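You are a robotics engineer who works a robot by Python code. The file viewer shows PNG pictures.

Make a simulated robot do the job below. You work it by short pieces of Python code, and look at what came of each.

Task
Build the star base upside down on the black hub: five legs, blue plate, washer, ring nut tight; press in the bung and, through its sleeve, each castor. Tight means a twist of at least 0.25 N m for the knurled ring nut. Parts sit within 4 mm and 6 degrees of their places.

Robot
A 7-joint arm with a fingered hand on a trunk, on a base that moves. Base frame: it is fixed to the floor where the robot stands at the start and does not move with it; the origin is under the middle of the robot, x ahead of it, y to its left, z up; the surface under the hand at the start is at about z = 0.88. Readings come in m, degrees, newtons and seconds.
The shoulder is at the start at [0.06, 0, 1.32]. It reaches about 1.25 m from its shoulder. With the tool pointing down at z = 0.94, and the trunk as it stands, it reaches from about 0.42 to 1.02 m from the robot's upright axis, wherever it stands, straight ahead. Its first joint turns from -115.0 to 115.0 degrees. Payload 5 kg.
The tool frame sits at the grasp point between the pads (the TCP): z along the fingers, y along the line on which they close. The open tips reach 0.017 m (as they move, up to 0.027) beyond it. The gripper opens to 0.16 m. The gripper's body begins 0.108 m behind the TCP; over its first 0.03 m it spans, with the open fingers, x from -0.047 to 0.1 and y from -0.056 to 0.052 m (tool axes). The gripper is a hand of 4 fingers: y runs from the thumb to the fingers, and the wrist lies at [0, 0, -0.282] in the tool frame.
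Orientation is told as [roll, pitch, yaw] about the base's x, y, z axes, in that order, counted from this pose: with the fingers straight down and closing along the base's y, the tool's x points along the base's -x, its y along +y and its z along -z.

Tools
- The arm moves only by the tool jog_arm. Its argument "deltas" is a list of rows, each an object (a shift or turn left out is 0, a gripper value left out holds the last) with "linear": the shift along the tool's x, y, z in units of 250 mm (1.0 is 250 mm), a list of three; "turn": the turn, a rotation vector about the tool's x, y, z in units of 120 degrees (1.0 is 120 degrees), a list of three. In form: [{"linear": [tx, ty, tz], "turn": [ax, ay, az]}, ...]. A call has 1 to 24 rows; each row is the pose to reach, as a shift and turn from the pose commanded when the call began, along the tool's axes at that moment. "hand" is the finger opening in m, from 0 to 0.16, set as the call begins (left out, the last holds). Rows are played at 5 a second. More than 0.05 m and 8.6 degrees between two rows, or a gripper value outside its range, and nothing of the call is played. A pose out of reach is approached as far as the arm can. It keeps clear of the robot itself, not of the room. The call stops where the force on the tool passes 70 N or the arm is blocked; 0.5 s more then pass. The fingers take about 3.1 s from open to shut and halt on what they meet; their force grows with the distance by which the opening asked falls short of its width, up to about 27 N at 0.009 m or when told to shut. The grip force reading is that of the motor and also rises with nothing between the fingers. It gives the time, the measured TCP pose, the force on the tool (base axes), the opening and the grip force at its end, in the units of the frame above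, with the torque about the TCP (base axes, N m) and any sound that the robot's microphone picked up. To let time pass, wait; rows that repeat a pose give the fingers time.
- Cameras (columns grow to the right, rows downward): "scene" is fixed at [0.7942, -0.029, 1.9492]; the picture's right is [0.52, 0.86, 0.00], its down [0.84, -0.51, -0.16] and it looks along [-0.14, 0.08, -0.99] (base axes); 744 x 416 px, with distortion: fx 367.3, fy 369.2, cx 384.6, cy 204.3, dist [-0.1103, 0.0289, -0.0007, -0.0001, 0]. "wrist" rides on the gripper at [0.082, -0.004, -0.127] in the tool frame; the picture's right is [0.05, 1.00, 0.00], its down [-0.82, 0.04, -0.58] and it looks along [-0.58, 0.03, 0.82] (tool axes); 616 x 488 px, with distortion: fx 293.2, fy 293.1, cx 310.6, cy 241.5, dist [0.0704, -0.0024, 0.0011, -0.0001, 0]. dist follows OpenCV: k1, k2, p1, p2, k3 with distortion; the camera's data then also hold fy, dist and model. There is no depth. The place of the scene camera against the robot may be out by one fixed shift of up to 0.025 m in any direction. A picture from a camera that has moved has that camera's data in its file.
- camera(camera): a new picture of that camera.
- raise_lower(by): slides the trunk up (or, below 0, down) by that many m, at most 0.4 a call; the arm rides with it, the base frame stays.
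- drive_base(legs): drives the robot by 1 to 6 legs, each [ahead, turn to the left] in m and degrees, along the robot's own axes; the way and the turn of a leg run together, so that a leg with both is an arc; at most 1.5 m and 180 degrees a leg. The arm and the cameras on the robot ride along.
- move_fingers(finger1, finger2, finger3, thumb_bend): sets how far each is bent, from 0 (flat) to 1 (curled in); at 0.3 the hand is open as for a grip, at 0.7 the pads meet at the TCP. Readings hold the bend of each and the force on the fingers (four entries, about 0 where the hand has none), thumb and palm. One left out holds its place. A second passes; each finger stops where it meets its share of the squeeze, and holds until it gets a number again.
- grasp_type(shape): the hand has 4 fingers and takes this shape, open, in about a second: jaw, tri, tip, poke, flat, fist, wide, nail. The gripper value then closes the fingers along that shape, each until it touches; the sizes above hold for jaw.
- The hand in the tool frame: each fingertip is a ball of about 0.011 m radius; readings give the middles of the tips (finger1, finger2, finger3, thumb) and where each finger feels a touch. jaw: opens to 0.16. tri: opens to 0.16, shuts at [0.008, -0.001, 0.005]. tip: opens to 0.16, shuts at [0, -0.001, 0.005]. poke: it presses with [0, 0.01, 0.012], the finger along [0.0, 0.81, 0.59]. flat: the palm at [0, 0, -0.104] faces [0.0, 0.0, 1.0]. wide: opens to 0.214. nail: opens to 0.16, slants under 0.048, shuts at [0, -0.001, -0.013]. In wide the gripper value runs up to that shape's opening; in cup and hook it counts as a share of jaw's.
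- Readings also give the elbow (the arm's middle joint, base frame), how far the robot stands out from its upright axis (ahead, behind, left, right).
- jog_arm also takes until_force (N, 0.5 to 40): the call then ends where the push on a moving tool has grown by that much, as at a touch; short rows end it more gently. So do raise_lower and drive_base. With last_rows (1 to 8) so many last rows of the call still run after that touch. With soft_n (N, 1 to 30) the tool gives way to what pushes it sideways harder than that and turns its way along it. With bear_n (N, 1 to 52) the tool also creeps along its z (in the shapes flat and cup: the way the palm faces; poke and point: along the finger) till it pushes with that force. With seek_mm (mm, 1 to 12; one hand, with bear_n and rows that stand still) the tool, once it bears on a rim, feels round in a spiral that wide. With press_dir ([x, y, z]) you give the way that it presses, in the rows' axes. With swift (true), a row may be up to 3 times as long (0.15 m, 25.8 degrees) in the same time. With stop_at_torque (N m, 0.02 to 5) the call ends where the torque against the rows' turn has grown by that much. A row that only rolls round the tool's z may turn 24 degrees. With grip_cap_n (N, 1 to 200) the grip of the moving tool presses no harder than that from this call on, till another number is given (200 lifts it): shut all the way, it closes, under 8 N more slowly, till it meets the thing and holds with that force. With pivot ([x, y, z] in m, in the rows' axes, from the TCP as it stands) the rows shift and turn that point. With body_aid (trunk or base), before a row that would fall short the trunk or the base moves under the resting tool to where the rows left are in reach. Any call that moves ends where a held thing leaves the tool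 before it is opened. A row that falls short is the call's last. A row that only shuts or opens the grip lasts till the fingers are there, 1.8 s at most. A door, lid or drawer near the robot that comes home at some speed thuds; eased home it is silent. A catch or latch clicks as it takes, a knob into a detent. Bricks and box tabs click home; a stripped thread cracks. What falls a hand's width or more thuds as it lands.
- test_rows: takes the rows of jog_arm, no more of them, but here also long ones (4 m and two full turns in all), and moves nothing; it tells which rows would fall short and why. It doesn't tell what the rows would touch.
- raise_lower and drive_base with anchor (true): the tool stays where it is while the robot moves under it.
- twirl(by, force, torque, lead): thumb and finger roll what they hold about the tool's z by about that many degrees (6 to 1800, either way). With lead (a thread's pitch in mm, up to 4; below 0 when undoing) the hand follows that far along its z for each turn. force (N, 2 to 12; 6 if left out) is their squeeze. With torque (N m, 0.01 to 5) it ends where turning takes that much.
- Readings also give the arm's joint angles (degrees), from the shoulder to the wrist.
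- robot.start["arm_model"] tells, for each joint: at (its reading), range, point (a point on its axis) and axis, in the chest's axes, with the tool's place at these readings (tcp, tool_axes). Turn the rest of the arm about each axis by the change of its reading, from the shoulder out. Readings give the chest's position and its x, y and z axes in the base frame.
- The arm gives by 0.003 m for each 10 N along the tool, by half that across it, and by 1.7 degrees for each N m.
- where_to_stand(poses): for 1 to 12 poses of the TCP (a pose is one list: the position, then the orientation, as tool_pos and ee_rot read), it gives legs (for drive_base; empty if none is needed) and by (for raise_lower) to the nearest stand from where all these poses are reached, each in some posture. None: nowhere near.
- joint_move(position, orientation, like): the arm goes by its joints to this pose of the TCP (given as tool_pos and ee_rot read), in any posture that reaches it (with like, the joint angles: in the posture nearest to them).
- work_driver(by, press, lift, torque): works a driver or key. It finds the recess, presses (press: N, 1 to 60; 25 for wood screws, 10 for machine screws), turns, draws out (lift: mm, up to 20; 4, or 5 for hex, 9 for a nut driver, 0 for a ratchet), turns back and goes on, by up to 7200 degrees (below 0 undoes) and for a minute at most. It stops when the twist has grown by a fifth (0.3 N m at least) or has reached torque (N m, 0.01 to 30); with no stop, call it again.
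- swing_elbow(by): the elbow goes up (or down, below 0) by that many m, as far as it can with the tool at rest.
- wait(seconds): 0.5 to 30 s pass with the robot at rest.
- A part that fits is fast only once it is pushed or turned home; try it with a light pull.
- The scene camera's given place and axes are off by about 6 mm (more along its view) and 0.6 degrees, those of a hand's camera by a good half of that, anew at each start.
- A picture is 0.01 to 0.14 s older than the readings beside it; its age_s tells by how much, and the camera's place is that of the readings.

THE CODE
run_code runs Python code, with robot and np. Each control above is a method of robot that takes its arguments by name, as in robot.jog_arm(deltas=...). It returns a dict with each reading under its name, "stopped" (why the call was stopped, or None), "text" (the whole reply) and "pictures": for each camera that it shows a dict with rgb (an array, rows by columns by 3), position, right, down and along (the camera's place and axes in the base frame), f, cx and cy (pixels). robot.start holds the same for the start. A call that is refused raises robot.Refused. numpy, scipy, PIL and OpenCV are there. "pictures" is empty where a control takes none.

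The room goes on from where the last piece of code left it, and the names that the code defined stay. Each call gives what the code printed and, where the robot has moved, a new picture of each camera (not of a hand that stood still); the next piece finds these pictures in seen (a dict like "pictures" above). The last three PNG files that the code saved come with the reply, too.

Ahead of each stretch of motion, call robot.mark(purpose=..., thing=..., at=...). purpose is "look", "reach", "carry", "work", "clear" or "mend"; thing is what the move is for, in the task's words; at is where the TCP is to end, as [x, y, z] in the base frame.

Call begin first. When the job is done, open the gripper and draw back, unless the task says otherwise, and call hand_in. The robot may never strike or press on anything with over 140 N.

Request:
begin()

```text
The code runs in /workdir/runs/start0.
t: 0.0
tool_pos: [0.695, 0.2447, 1.1896]
ee_rot: [0.0, 0.0, 0.0]
wrist_force: [1.1, -0.6, -0.5]
wrist_torque: [0.0, 0.01, 0.0]
width: 0.1602
grip_force: 0.1
shape: jaw
bend: [0.3, 0.3, 0.3, 0.3]
finger forces: [0.0, 0.1, 0.0, 0.0, 0.1, 0.1]
fingertips: [[0.0299, 0.0901, 0.0071], [-0.0002, 0.0901, 0.0069], [-0.0296, 0.09, 0.0076], [-0.0001, -0.0927, 0.0041]]
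joint angles: [-15.3, 31.2, 7.9, 97.8, -5.2, 51.3, -64.7]
elbow: [0.3436, 0.0814, 1.7244]
trunk travel left (down, up): [-0.675, 0.315]
robot x, y, heading: [-0.0018, 0.0015, 0.1]
stands out: [0.761, 0.31, 0.35, 0.35]
chest position: [0.0003, 0.0011, 1.319]
chest axes: [[1.0, 0.0, -0.0001], [0.0, 1.0, -0.0002], [0.0001, 0.0002, 1.0]]
at 0 s; pictures: scene, wrist
```

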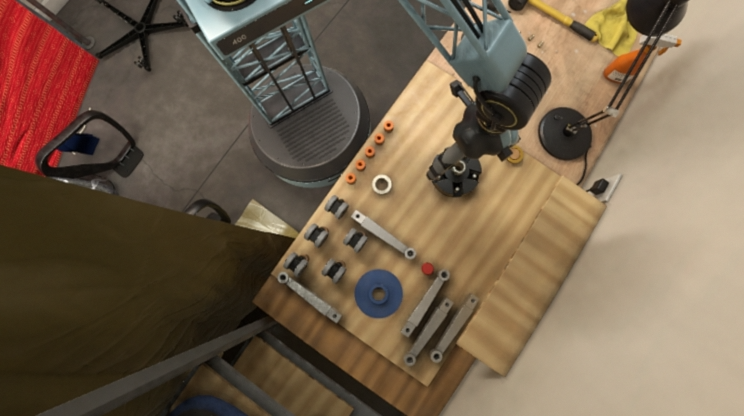

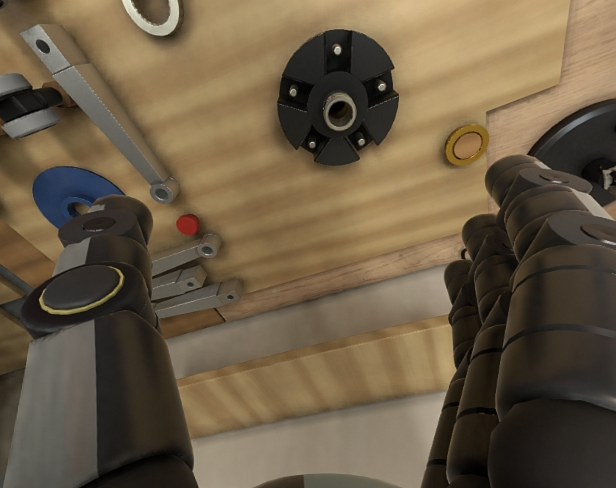

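```python
import numpy as np, cv2, json
from PIL import Image
print(robot.start.keys())
for k,v in robot.start.items():
    if k not in('pictures','text'): print(k, v)
for c,p in robot.start['pictures'].items():
    print(c,{k:(v if k!='rgb' else v.shape) for k,v in p.items()})
S0=robot.start['pictures']['scene']; W0=robot.start['pictures']['wrist']
def crop(p,x0,y0,x1,y1,s,name):
    im=p['rgb'] if isinstance(p,dict) else p
    a=cv2.resize(np.ascontiguousarray(im[y0:y1,x0:x1]),None,fx=s,fy=s,interpolation=cv2.INTER_CUBIC)
    Image.fromarray(a).save(name); return a
crop(S0,260,200,500,400,6,'a.png')
crop(S0,320,90,560,240,6,'b.png')
crop(W0,0,0,616,340,2.5,'c.png')
```

```text
dict_keys(['stopped', 'text', 't', 'tool_pos', 'ee_rot', 'wrist_force', 'wrist_torque', 'width', 'grip_force', 'shape', 'bend', 'finger forces', 'fingertips', 'joint angles', 'elbow', 'trunk travel left (down, up)', 'robot x, y, heading', 'stands out', 'chest position', 'chest axes', 'pictures', 'arm_model'])
stopped None
t 0.0
tool_pos [0.695, 0.2447, 1.1896]
ee_rot [0.0, 0.0, 0.0]
wrist_force [1.1, -0.6, -0.5]
wrist_torque [0.0, 0.01, 0.0]
width 0.1602
grip_force 0.1
shape jaw
bend [0.3, 0.3, 0.3, 0.3]
finger forces [0.0, 0.1, 0.0, 0.0, 0.1, 0.1]
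fingertips [[0.0299, 0.0901, 0.0071], [-0.0002, 0.0901, 0.0069], [-0.0296, 0.09, 0.0076], [-0.0001, -0.0927, 0.0041]]
joint angles [-15.3, 31.2, 7.9, 97.8, -5.2, 51.3, -64.7]
elbow [0.3436, 0.0814, 1.7244]
trunk travel left (down, up) [-0.675, 0.315]
robot x, y, heading [-0.0018, 0.0015, 0.1]
stands out [0.761, 0.31, 0.35, 0.35]
chest position [0.0003, 0.0011, 1.319]
chest axes [[1.0, 0.0, -0.0001], [0.0, 1.0, -0.0002], [0.0001, 0.0002, 1.0]]
arm_model {'at': [-15.26, 31.21, 7.86, 97.81, -5.24, 51.34, -64.74], 'range': [[-112.0, 112.0], [-18.0, 155.0], [-147.0, 147.0], [2.0, 147.0], [-164.0, 164.0], [-115.0, 115.0], [-172.0, 172.0]], 'point': [[0.0599, -0.0002, -0.0999], [0.0599, -0.0002, 0.0001], [0.1347, 0.0202, 0.1282], [0.3431, 0.0831, 0.4049], [0.4733, 0.1401, 0.3464], [0.6946, 0.2445, 0.1507], [0.6946, 0.2445, 0.0807]], 'axis': [[0.0001, 0.0002, -1.0], [-0.2631, 0.9648, 0.0001], [0.4998, 0.1362, 0.8554], [-0.3735, 0.9249, 0.0709], [0.7063, 0.3331, -0.6246], [-0.4268, 0.9044, -0.0003], [0.0003, -0.0002, -1.0]], 'slides': [False, False, False, False, False, False, False], 'tcp': [0.6947, 0.2444, -0.131], 'tool_axes': [[-1.0, 0.0, -0.0003], [0.0, 1.0, -0.0002], [0.0003, -0.0002, -1.0]]}
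scene {'position': array([ 0.7942, -0.029 ,  1.9492]), 'right': array([0.5169, 0.8561, 0.    ]), 'down': array([ 0.8448, -0.5101, -0.1613]), 'along': array([-0.1381,  0.0834, -0.9869]), 'f': 367.3, 'cx': 384.6, 'cy': 204.3, 'fy': 369.2, 'dist': array([-1.103e-01,  2.890e-02, -7.000e-04, -1.000e-04,  0.000e+00]), 'model': 'radial', 'age_s': 0.045, 'rgb': (416, 744, 3)}
wrist {'position': array([0.6109, 0.2407, 1.316 ]), 'right': array([-0.0519,  0.9987, -0.001 ]), 'down': array([0.8149, 0.0429, 0.5781]), 'along': array([ 0.5773,  0.0292, -0.816 ]), 'f': 293.2, 'cx': 310.6, 'cy': 241.5, 'fy': 293.1, 'dist': array([ 0.0704, -0.0024,  0.0011, -0.0001,  0.    ]), 'model': 'radial', 'age_s': 0.036, 'rgb': (488, 616, 3)}
at 0 s; pictures: a.png, b.png, c.png
```

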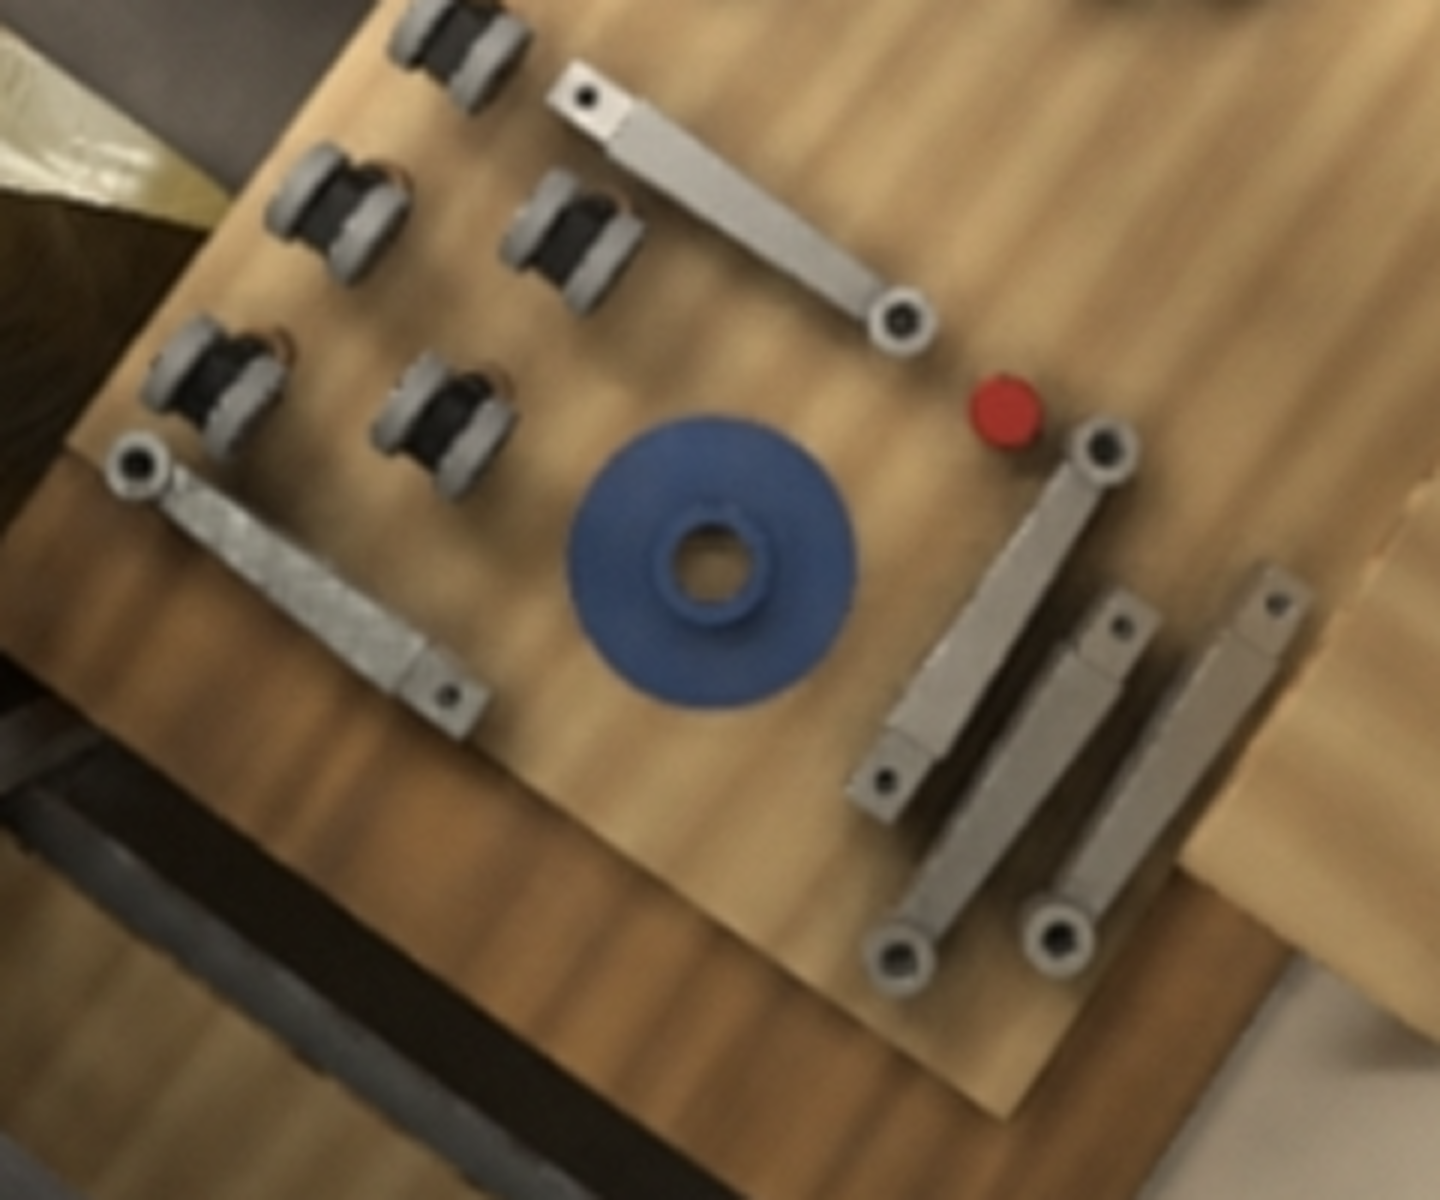

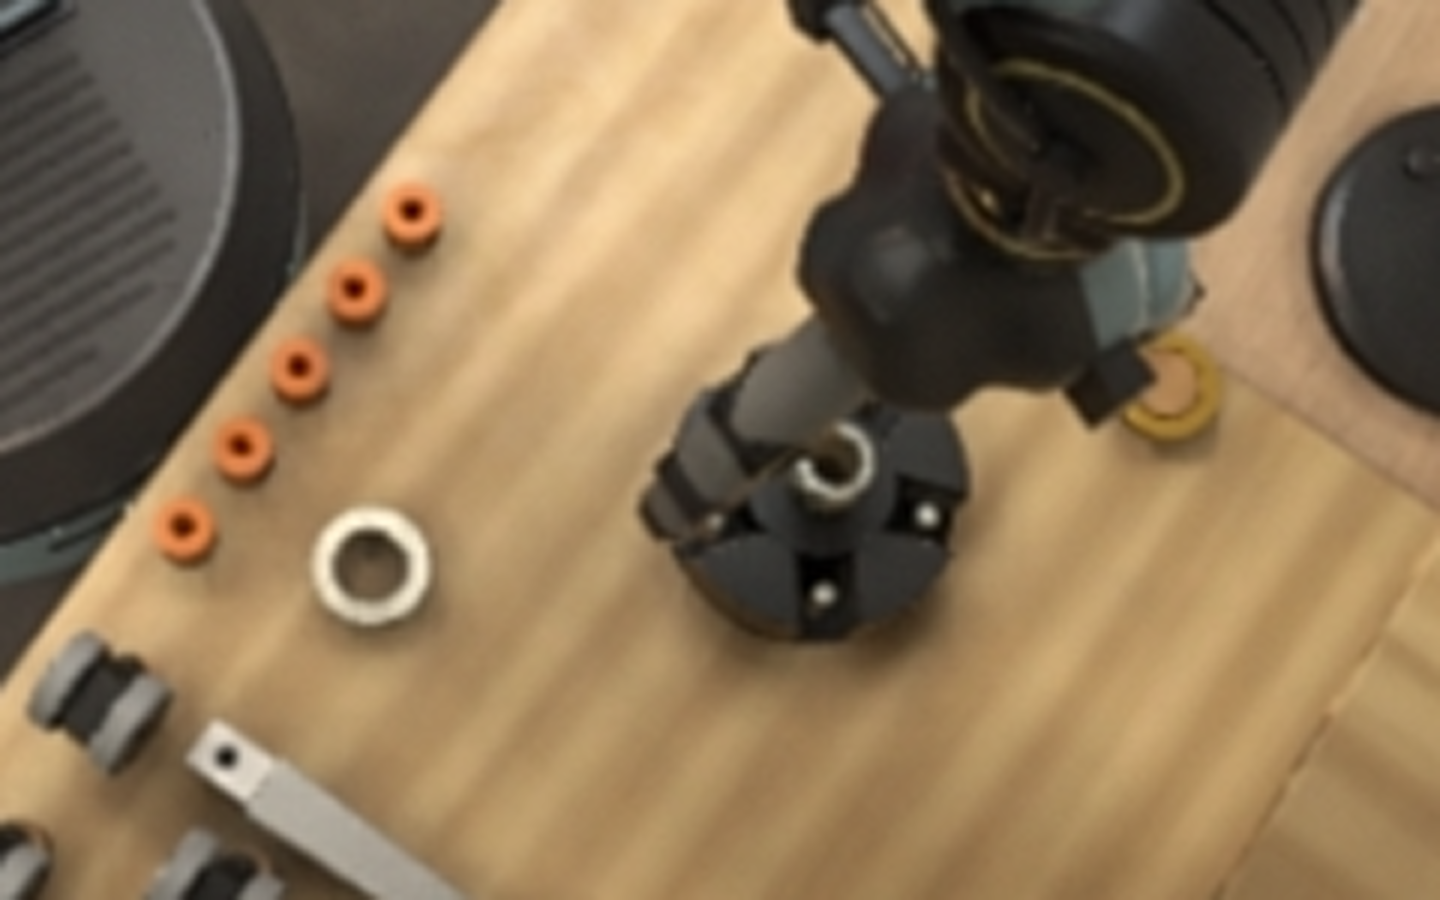

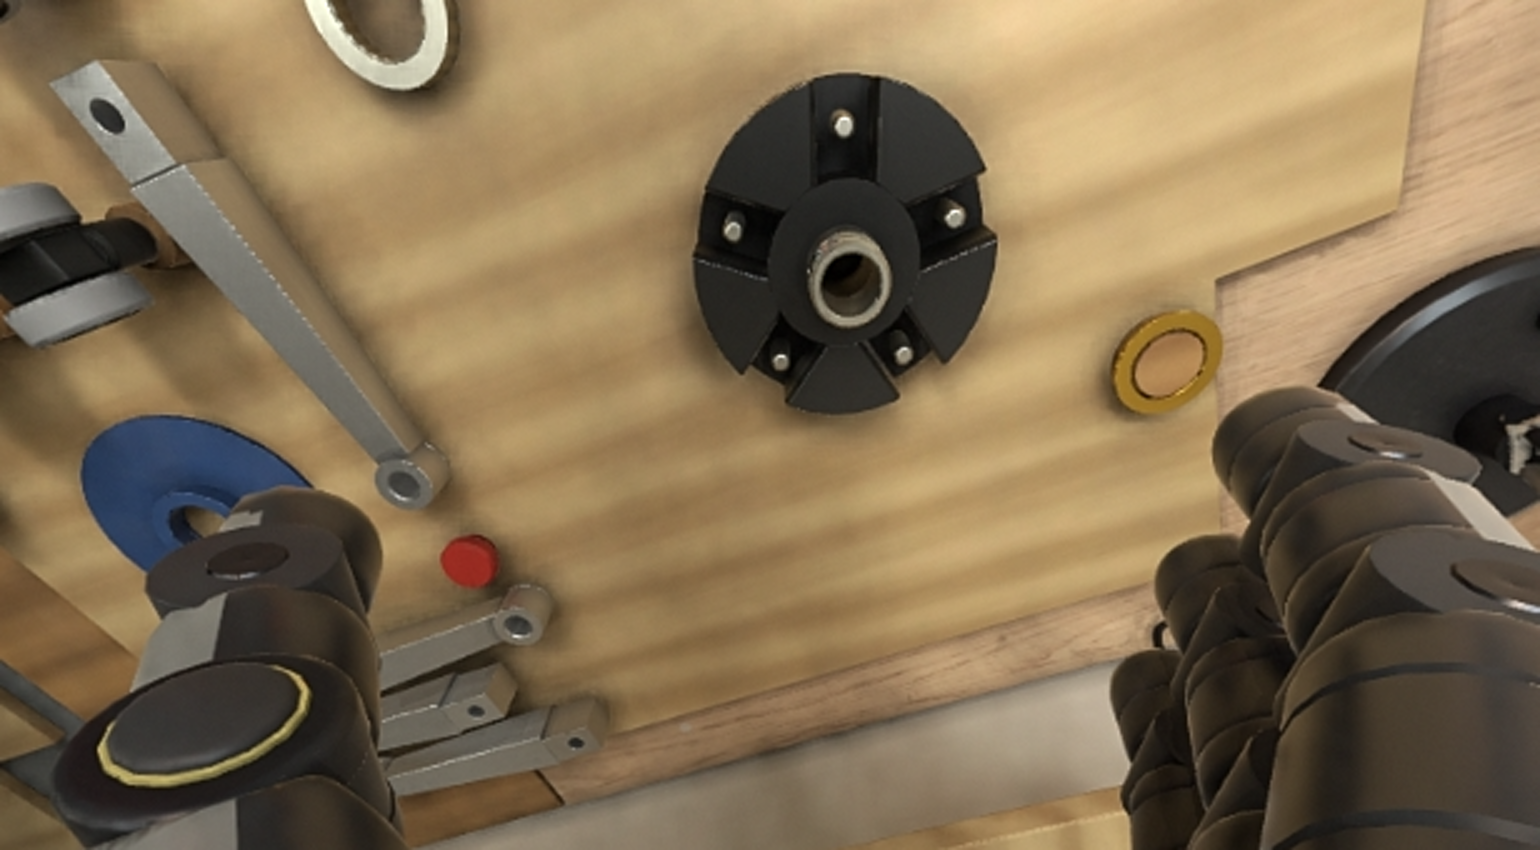

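```python
from scipy.spatial.transform import Rotation as Rot
def K(p): return np.array([[p['f'],0,p['cx']],[0,p.get('fy',p['f']),p['cy']],[0,0,1.]])
def Rc(p): return np.array([p['right'],p['down'],p['along']]).T
def ray(p,u,v):
    n=cv2.undistortPointsIter(np.array([[[u,v]]],float),K(p),np.array(p['dist'],float),None,None,(cv2.TERM_CRITERIA_COUNT|cv2.TERM_CRITERIA_EPS,50,1e-9))[0,0]
    d=Rc(p)@np.array([n[0],n[1],1.]); return d/np.linalg.norm(d)
def onz(p,u,v,z):
    d=ray(p,u,v); o=np.array(p['position']); return o+d*(z-o[2])/d[2]
def proj(p,X):
    X=np.atleast_2d(np.array(X,float)); c=(X-np.array(p['position']))@Rc(p)
    uv,_=cv2.projectPoints(c,np.zeros(3),np.zeros(3),K(p),np.array(p['dist'],float)); return uv[:,0,:]
def tri(obs):
    A=np.zeros((3,3));b=np.zeros(3)
    for p,u,v in obs:
        d=ray(p,u,v);M=np.eye(3)-np.outer(d,d);A+=M;b+=M@np.array(p['position'])
    X=np.linalg.solve(A,b)
    return X,[np.round(proj(p,X)[0]-[u,v],1) for p,u,v in obs]
def px(x,y,x0,y0,s): return ((x+.5)/s-.5+x0,(y+.5)/s-.5+y0)
np.set_printoptions(precision=4,suppress=True,linewidth=150)
A=lambda x,y:px(x,y,260,200,6); B=lambda x,y:px(x,y,320,90,6); C=lambda x,y:px(x,y,0,0,2.5)
pairs={'leg1 hole':(A(586,96),C(107,116)),'leg1 sock':(A(901,321),C(404,484)),'bung':(A(1005,412),C(467,562)),'leg3 sock':(A(1104,450),C(517,624)),
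'leg4 hole':(A(1122,626),C(476,711)),'leg5 hole':(A(1277,604),C(576,743)),'hubtop':(B(834,461),C(849,288)),'pinA':(B(823,594),C(780,360)),'pinB':(B(927,514),C(903,354)),'pinC':(B(714,521),C(732,229)),'washer':(B(1168,385),C(1169,364))}
for k,(a,c) in pairs.items():
    print(k,*tri([(S0,*a),(W0,*c)]))
crop(W0,260,15,410,180,8,'a.png')
crop(W0,0,0,200,220,6,'b.png')
crop(W0,420,100,520,190,10,'c.png')
```

```text
leg1 hole [ 0.6445 -0.0242  0.9502] [array([0.6, 0.5]), array([-2.3, -2.8])]
leg1 sock [0.8037 0.0455 0.9441] [array([0.1, 0. ]), array([-0.1, -0.1])]
bung [0.8625 0.0644 0.9309] [array([-0.5, -0.1]), array([0.8, 0.6])]
leg3 sock [0.8994 0.0923 0.9432] [array([-0.6, -0.1]), array([0.9, 0.6])]
leg4 hole [0.9685 0.0573 0.9506] [array([-0.5, -0.1]), array([0.7, 0.5])]
leg5 hole [0.9969 0.121  0.9505] [array([-0.8, -0. ]), array([1. , 0.6])]
hubtop [0.6768 0.2723 1.0043] [array([-0., -0.]), array([0.1, 0. ])]
pinA [0.7207 0.2479 0.957 ] [array([-0.2, -0. ]), array([0.5, 0.4])]
pinB [0.7142 0.3073 0.9619] [array([-0.8,  0.1]), array([1.6, 0.9])]
pinC [0.666  0.2236 0.957 ] [array([-0., -0.]), array([0.1, 0.1])]
washer [0.7212 0.4512 0.9335] [array([-1.4,  1.2]), array([4.7, 0.1])]
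at 0 s; pictures: a.png, b.png, c.png
```

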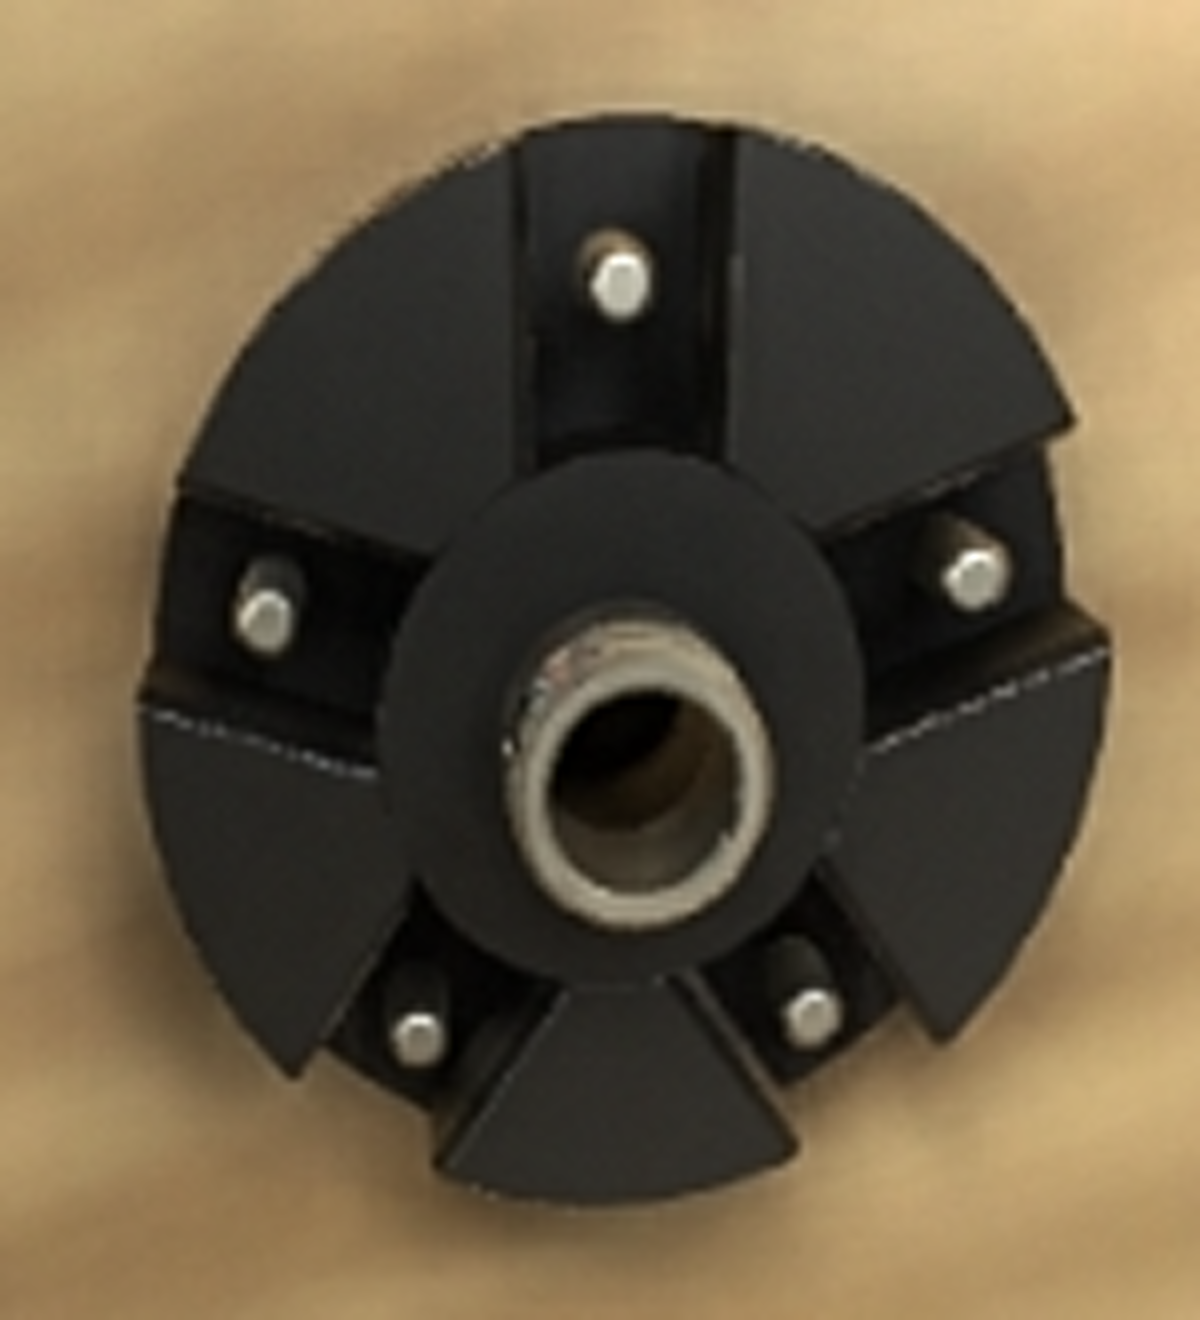

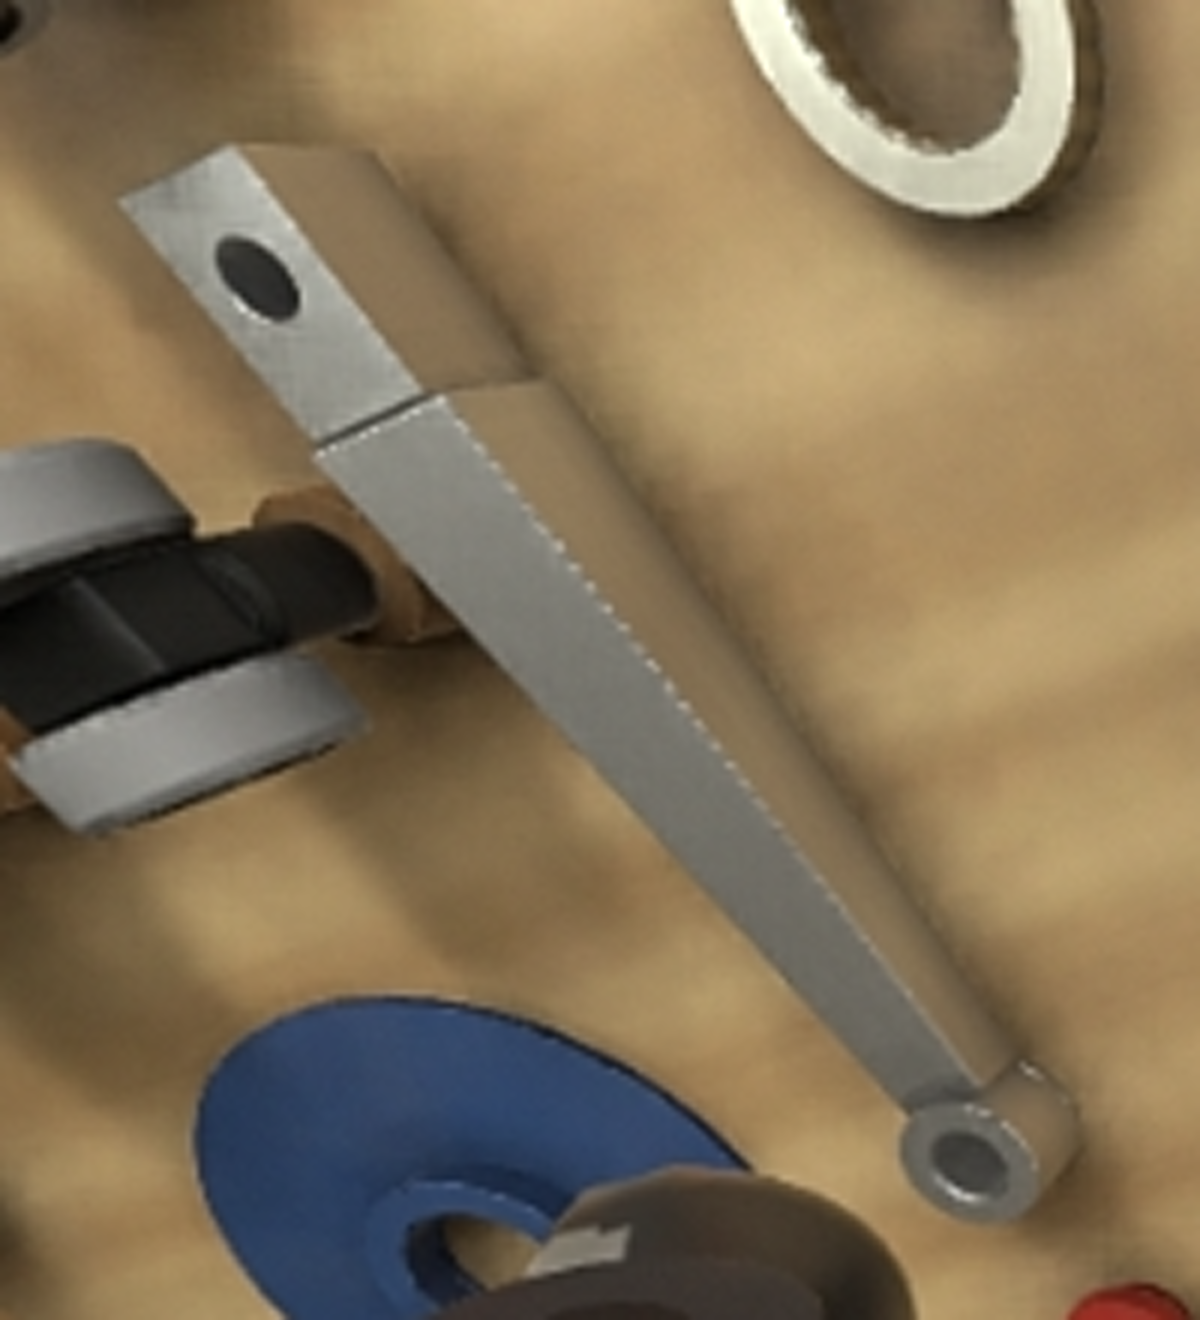

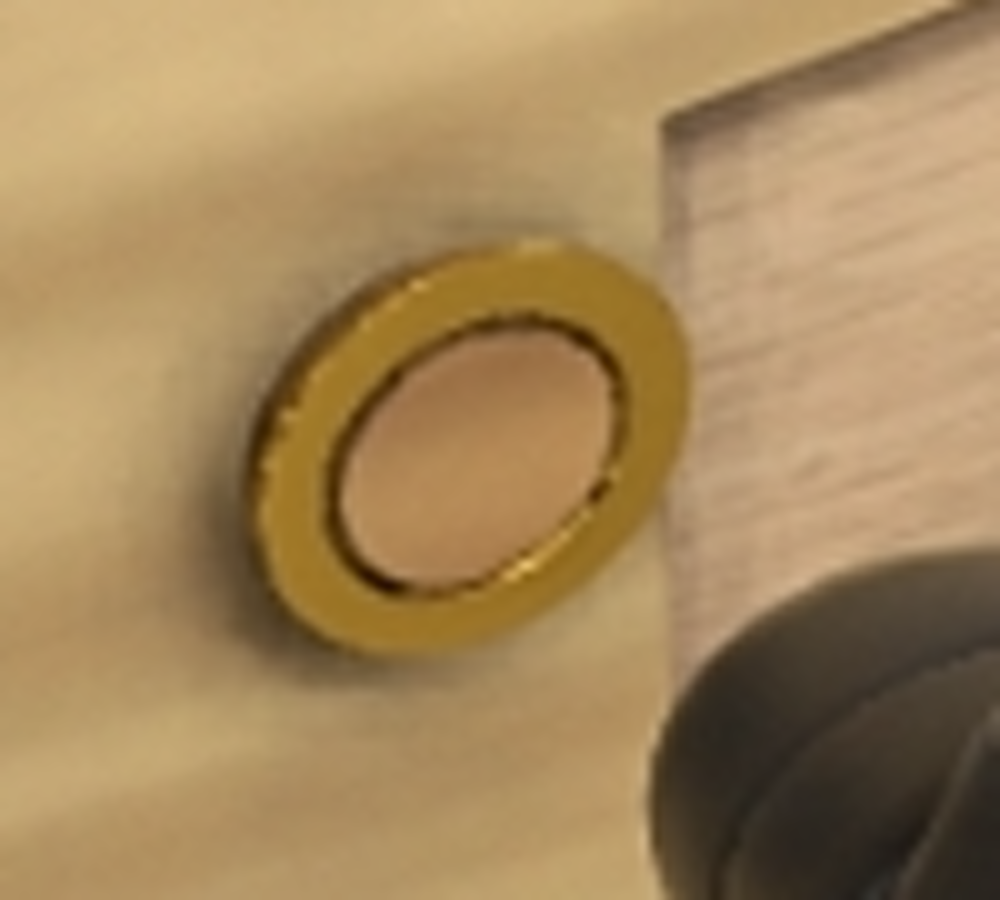

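```python
def ortho(p,x0,x1,y0,y1,z,res,name=None,grid=0.05):
    # picture: up = +x, left = +y
    xs=np.arange(x1,x0,-res); ys=np.arange(y1,y0,-res)
    Y,X=np.meshgrid(ys,xs)
    P=np.stack([X.ravel(),Y.ravel(),np.full(X.size,z)],1)
    c=(P-np.array(p['position']))@Rc(p)
    x=c[:,0]/c[:,2];y=c[:,1]/c[:,2];k1,k2,p1,p2,k3=p['dist'];r2=x*x+y*y;g=1+k1*r2+k2*r2*r2
    u=p['f']*(x*g+2*p1*x*y+p2*(r2+2*x*x))+p['cx'];v=p.get('fy',p['f'])*(y*g+p1*(r2+2*y*y)+2*p2*x*y)+p['cy']
    u[c[:,2]<=0.01]=-10
    im=cv2.remap(p['rgb'],u.reshape(X.shape).astype('f4'),v.reshape(X.shape).astype('f4'),cv2.INTER_CUBIC)
    if grid:
        for gx in np.arange(np.ceil(x0/grid)*grid,x1,grid):
            r=int(round((x1-gx)/res)); cv2.line(im,(0,r),(12,r),(0,255,255),1); cv2.putText(im,'%.2f'%gx,(14,r+4),0,0.4,(0,255,255),1)
            for gy in np.arange(np.ceil(y0/grid)*grid,y1,grid):
                cv2.circle(im,(int(round((y1-gy)/res)),r),1,(0,255,255),-1)
        for gy in np.arange(np.ceil(y0/grid)*grid,y1,grid):
            q=int(round((y1-gy)/res)); cv2.putText(im,'%.2f'%gy,(q-14,12),0,0.4,(0,255,255),1)
    if name: Image.fromarray(im).save(name)
    return im
ortho(S0,0.2,1.2,-0.45,0.8,0.90,0.001,'a.png',0.1)
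pins_px=[px(x,y,260,15,8) for x,y in [(620,283),(973,572),(812,1015),(417,1037),(265,616)]]
for z in (0.90,0.92,0.94):
    P=np.array([onz(W0,u,v,z) for u,v in pins_px]); c=P.mean(0)
    print(z,c,np.linalg.norm(P-c,axis=1),np.degrees(np.arctan2(P[:,1]-c[1],P[:,0]-c[0])))
print(robot.start['text'])
```

```text
0.9 [0.6876 0.2779 0.9   ] [0.058  0.0582 0.0585 0.0586 0.0583] [-174.3832  114.2269   41.6962  -30.1332 -102.6053]
0.92 [0.6839 0.2761 0.92  ] [0.0552 0.0554 0.0556 0.0558 0.0555] [-174.3832  114.2269   41.6962  -30.1332 -102.6053]
0.94 [0.6802 0.2743 0.94  ] [0.0524 0.0526 0.0528 0.053  0.0527] [-174.3832  114.2269   41.6962  -30.1332 -102.6053]
t: 0.0
tool_pos: [0.695, 0.2447, 1.1896]
ee_rot: [0.0, 0.0, 0.0]
wrist_force: [1.1, -0.6, -0.5]
wrist_torque: [0.0, 0.01, 0.0]
width: 0.1602
grip_force: 0.1
shape: jaw
bend: [0.3, 0.3, 0.3, 0.3]
finger forces: [0.0, 0.1, 0.0, 0.0, 0.1, 0.1]
fingertips: [[0.0299, 0.0901, 0.0071], [-0.0002, 0.0901, 0.0069], [-0.0296, 0.09, 0.0076], [-0.0001, -0.0927, 0.0041]]
joint angles: [-15.3, 31.2, 7.9, 97.8, -5.2, 51.3, -64.7]
elbow: [0.3436, 0.0814, 1.7244]
trunk travel left (down, up): [-0.675, 0.315]
robot x, y, heading: [-0.0018, 0.0015, 0.1]
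stands out: [0.761, 0.31, 0.35, 0.35]
chest position: [0.0003, 0.0011, 1.319]
chest axes: [[1.0, 0.0, -0.0001], [0.0, 1.0, -0.0002], [0.0001, 0.0002, 1.0]]
at 0 s; pictures: a.png
```

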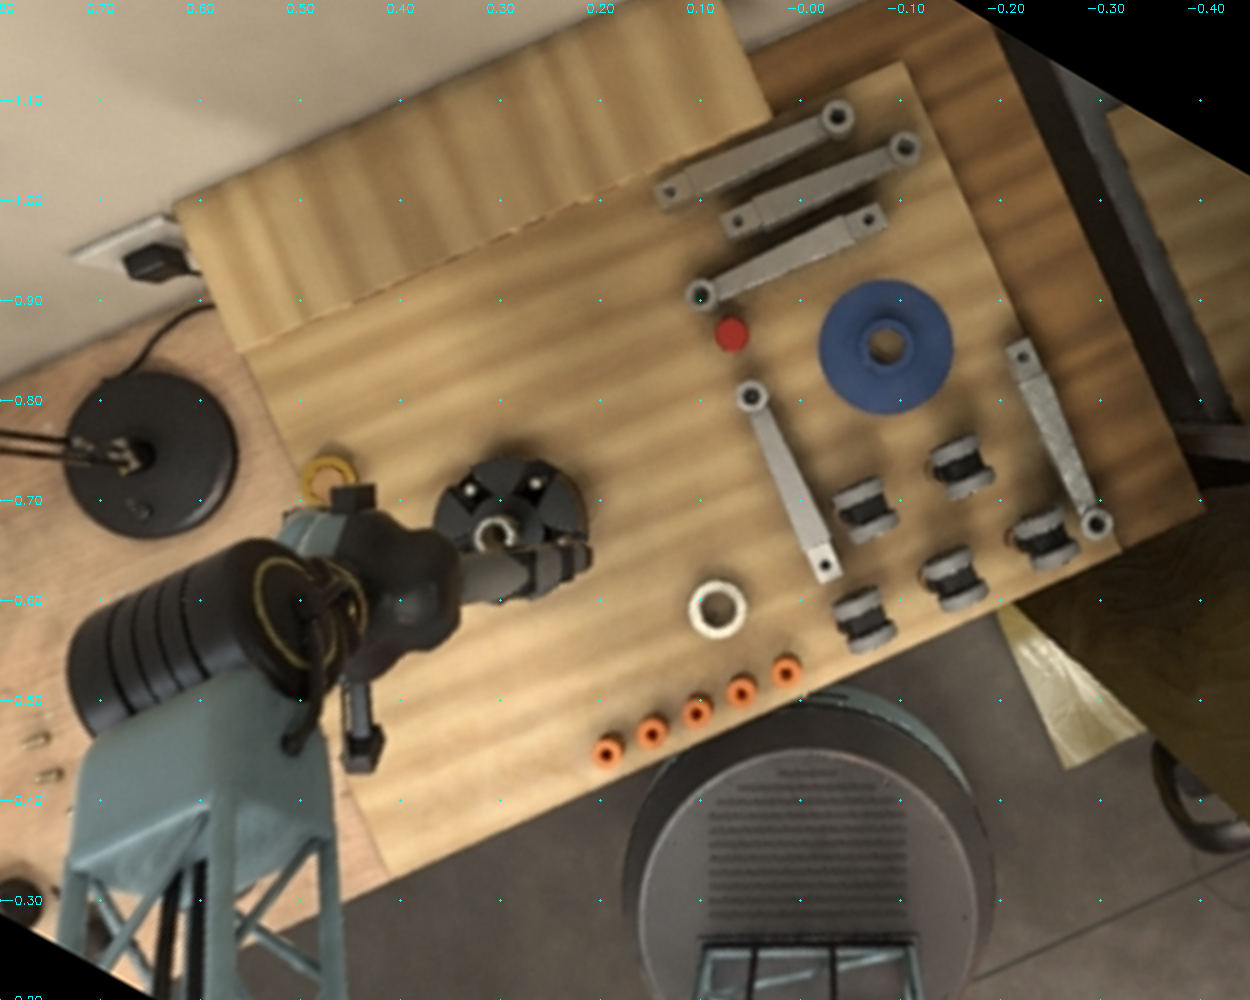

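```python
crop(S0,380,0,744,260,4,'a.png')
crop(S0,0,130,420,416,3.5,'b.png')
crop(W0,130,220,480,488,4,'c.png')
```

```text
at 0 s; pictures: a.png, b.png, c.png
```

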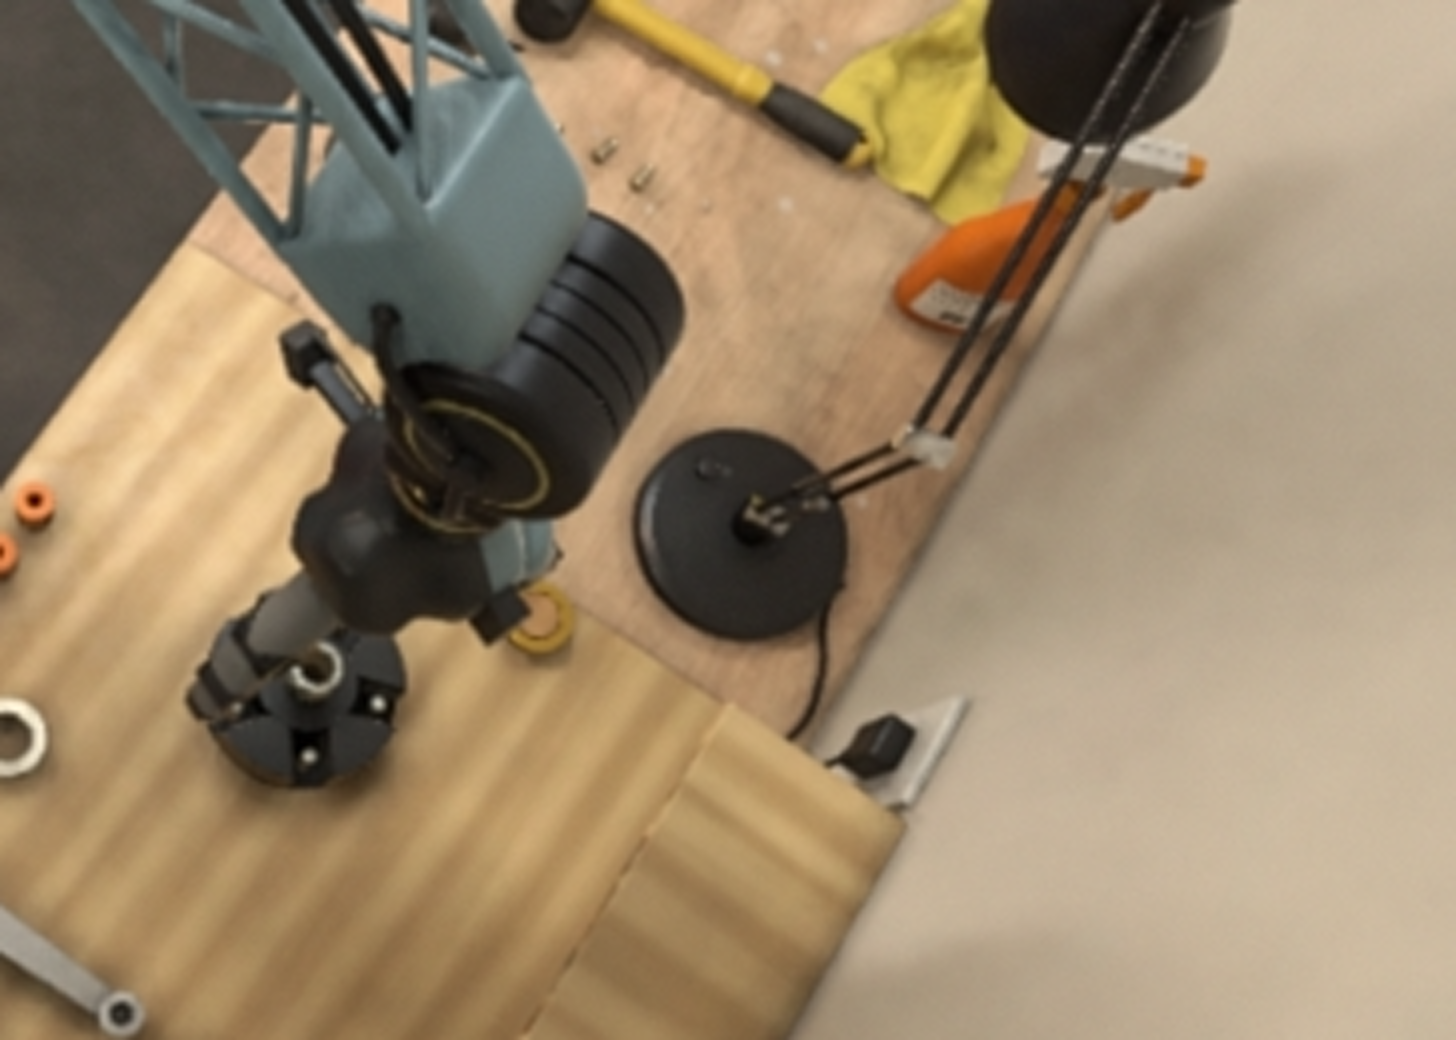

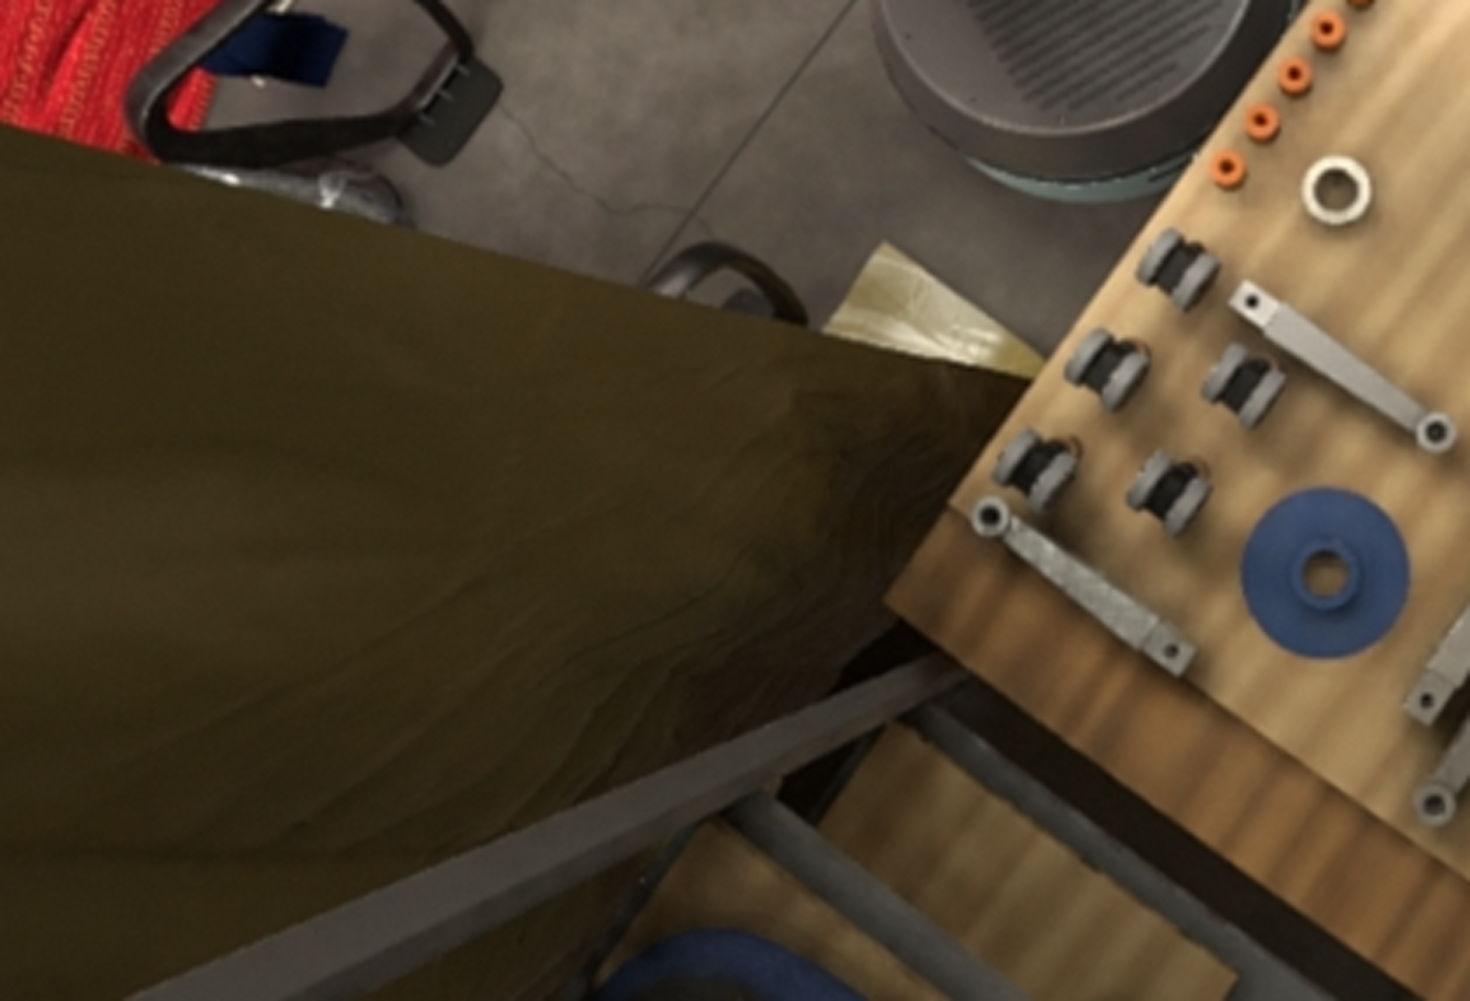

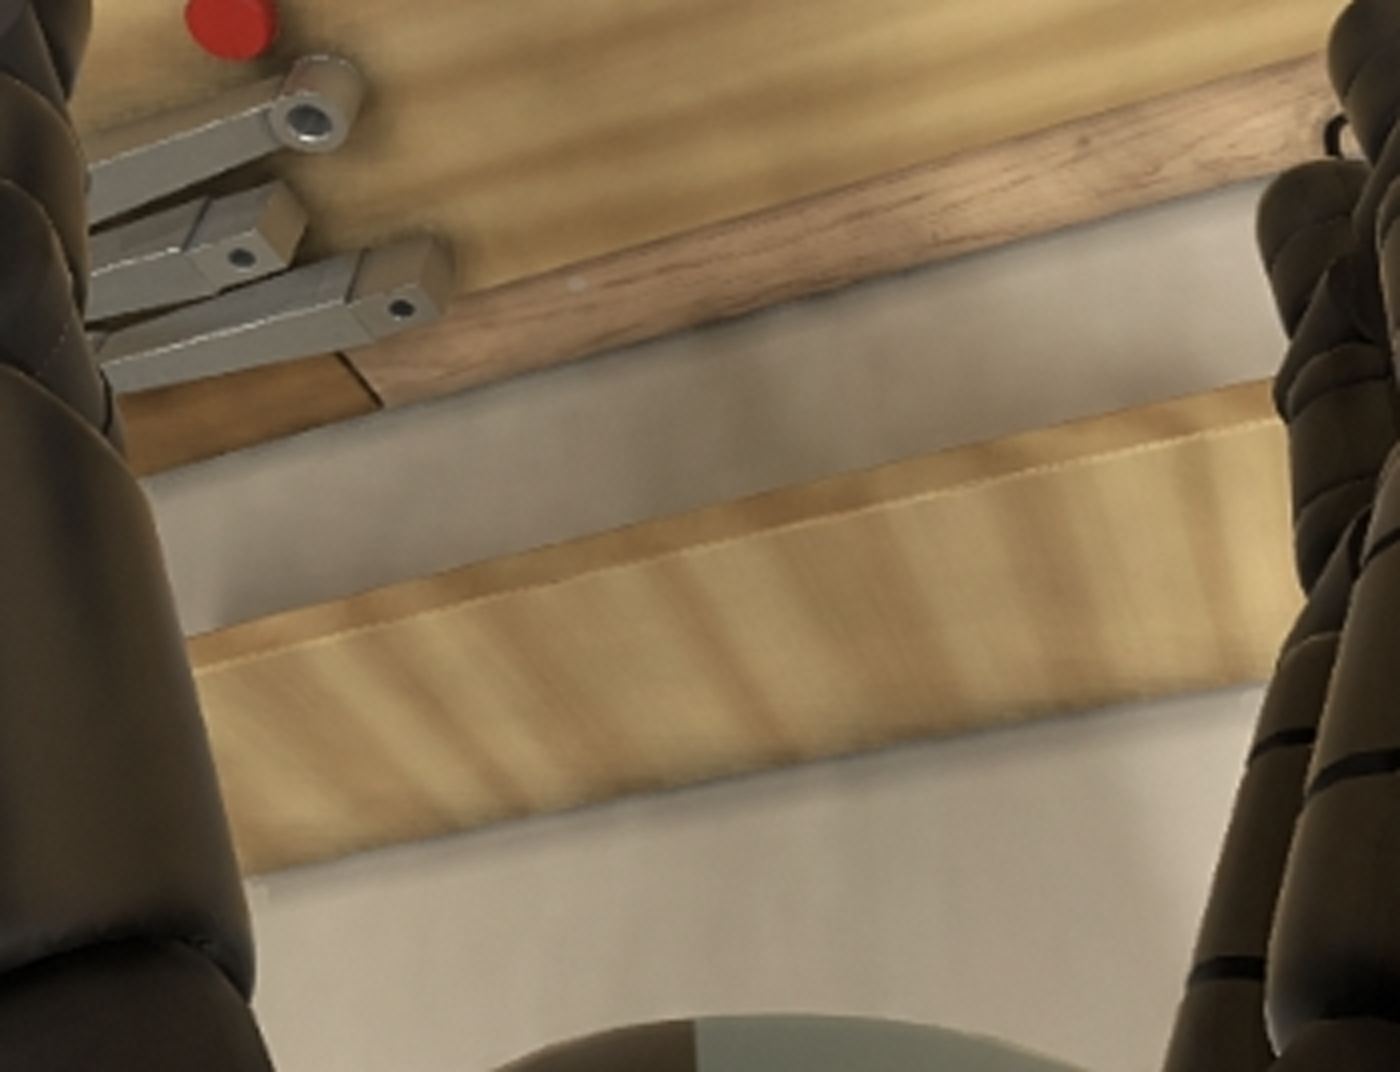

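```python
from scipy.optimize import least_squares
def shifted(p,t,r):
    q=dict(p); q['position']=np.array(p['position'])+t; M=Rot.from_rotvec(r).as_matrix()
    for k in('right','down','along'): q[k]=M@np.array(p[k])
    return q
Aa=lambda x,y:px(x,y,380,0,4); Cc=lambda x,y:px(x,y,130,220,4)
pp={k:v for k,v in pairs.items() if k!='washer'}
def res(x):
    S=shifted(S0,x[:3],x[3:6]); r=[]
    for k,(a,c) in pp.items():
        X,_=tri([(S,*a),(W0,*c)]); r+=list(proj(S,X)[0]-a)+list(proj(W0,X)[0]-c)
    return np.r_[np.array(r)/0.4,x[:3]/0.015,x[3:6]/0.007]
f=least_squares(res,np.zeros(6),x_scale=0.01);print(f.x,f.cost)
S1=shifted(S0,f.x[:3],f.x[3:])
for k,(a,c) in pairs.items(): print(k,*tri([(S1,*a),(W0,*c)]))
def plane(p,a,b):
    n=np.cross(ray(p,*a),ray(p,*b));n/=np.linalg.norm(n);return n,n@p['position']
def line(pl1,pl2,y):
    M=np.array([pl1[0],pl2[0],[0,1,0]]);return np.linalg.solve(M,[pl1[1],pl2[1],y])
for S in (S0,S1):
  fr=(plane(S,Aa(727,705),Aa(525,1036)),plane(W0,Cc(195,670),Cc(1280,417)))
  bk=(plane(S,Aa(905,822),Aa(790,1036)),plane(W0,Cc(250,878),Cc(1260,682)))
  print('front',line(*fr,0.1),line(*fr,0.4));print('back',line(*bk,0.1),line(*bk,0.4))
  z=line(*fr,0.25)[2]
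  print([onz(S,*q,z) for q in (Aa(727,705),Aa(905,822),A(1180,858),(504,376))])
print([onz(W0,*Cc(*q),0.88) for q in ((140,478),(380,408),(1270,172))])
```

```text
[ 0.0088 -0.0038 -0.0043 -0.003   0.0027 -0.0056] 5.846113766898268
leg1 hole [ 0.6475 -0.0308  0.9398] [array([0., 0.]), array([-0.1, -0.2])]
leg1 sock [0.8101 0.0392 0.9319] [array([ 0., -0.]), array([-0.1, -0.1])]
bung [0.87   0.0583 0.9186] [array([-0.3, -0.1]), array([0.4, 0.3])]
leg3 sock [0.9077 0.0867 0.9314] [array([-0.2, -0. ]), array([0.2, 0.2])]
leg4 hole [0.9769 0.0513 0.9408] [array([ 0.1, -0. ]), array([-0.1, -0.1])]
leg5 hole [1.006  0.1159 0.9403] [array([ 0.1, -0. ]), array([-0.1, -0.1])]
hubtop [0.6822 0.2744 0.9763] [array([ 0.3, -0. ]), array([-0.5, -0.5])]
pinA [0.7274 0.2477 0.9331] [array([ 0.1, -0. ]), array([-0.1, -0.1])]
pinB [0.7211 0.3104 0.9348] [array([-0.1,  0. ]), array([0.2, 0.1])]
pinC [0.6703 0.2227 0.9308] [array([-0.2, -0.1]), array([0.4, 0.4])]
washer [0.7279 0.4582 0.9105] [array([-0.1,  0.1]), array([ 0.4, -0. ])]
front [0.9904 0.1    1.1085] [0.8571 0.4    1.1079]
back [1.1454 0.1    1.1029] [1.0016 0.4    1.1067]
[array([0.8379, 0.4428, 1.1082]), array([0.9545, 0.4981, 1.1082]), array([1.025 , 0.0182, 1.1082]), array([1.1447, 0.0704, 1.1082])]
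front [0.9935 0.1    1.1065] [0.8624 0.4    1.1044]
back [1.1463 0.1    1.1025] [1.0048 0.4    1.1053]
[array([0.8469, 0.4346, 1.1055]), array([0.9633, 0.4887, 1.1055]), array([1.0312, 0.0105, 1.1055]), array([1.1506, 0.0619, 1.1055])]
[array([ 1.2131, -0.0664,  0.88  ]), array([1.1479, 0.0763, 0.88  ]), array([0.9545, 0.5164, 0.88  ])]
at 0 s; pictures: none, as the robot has not moved
```

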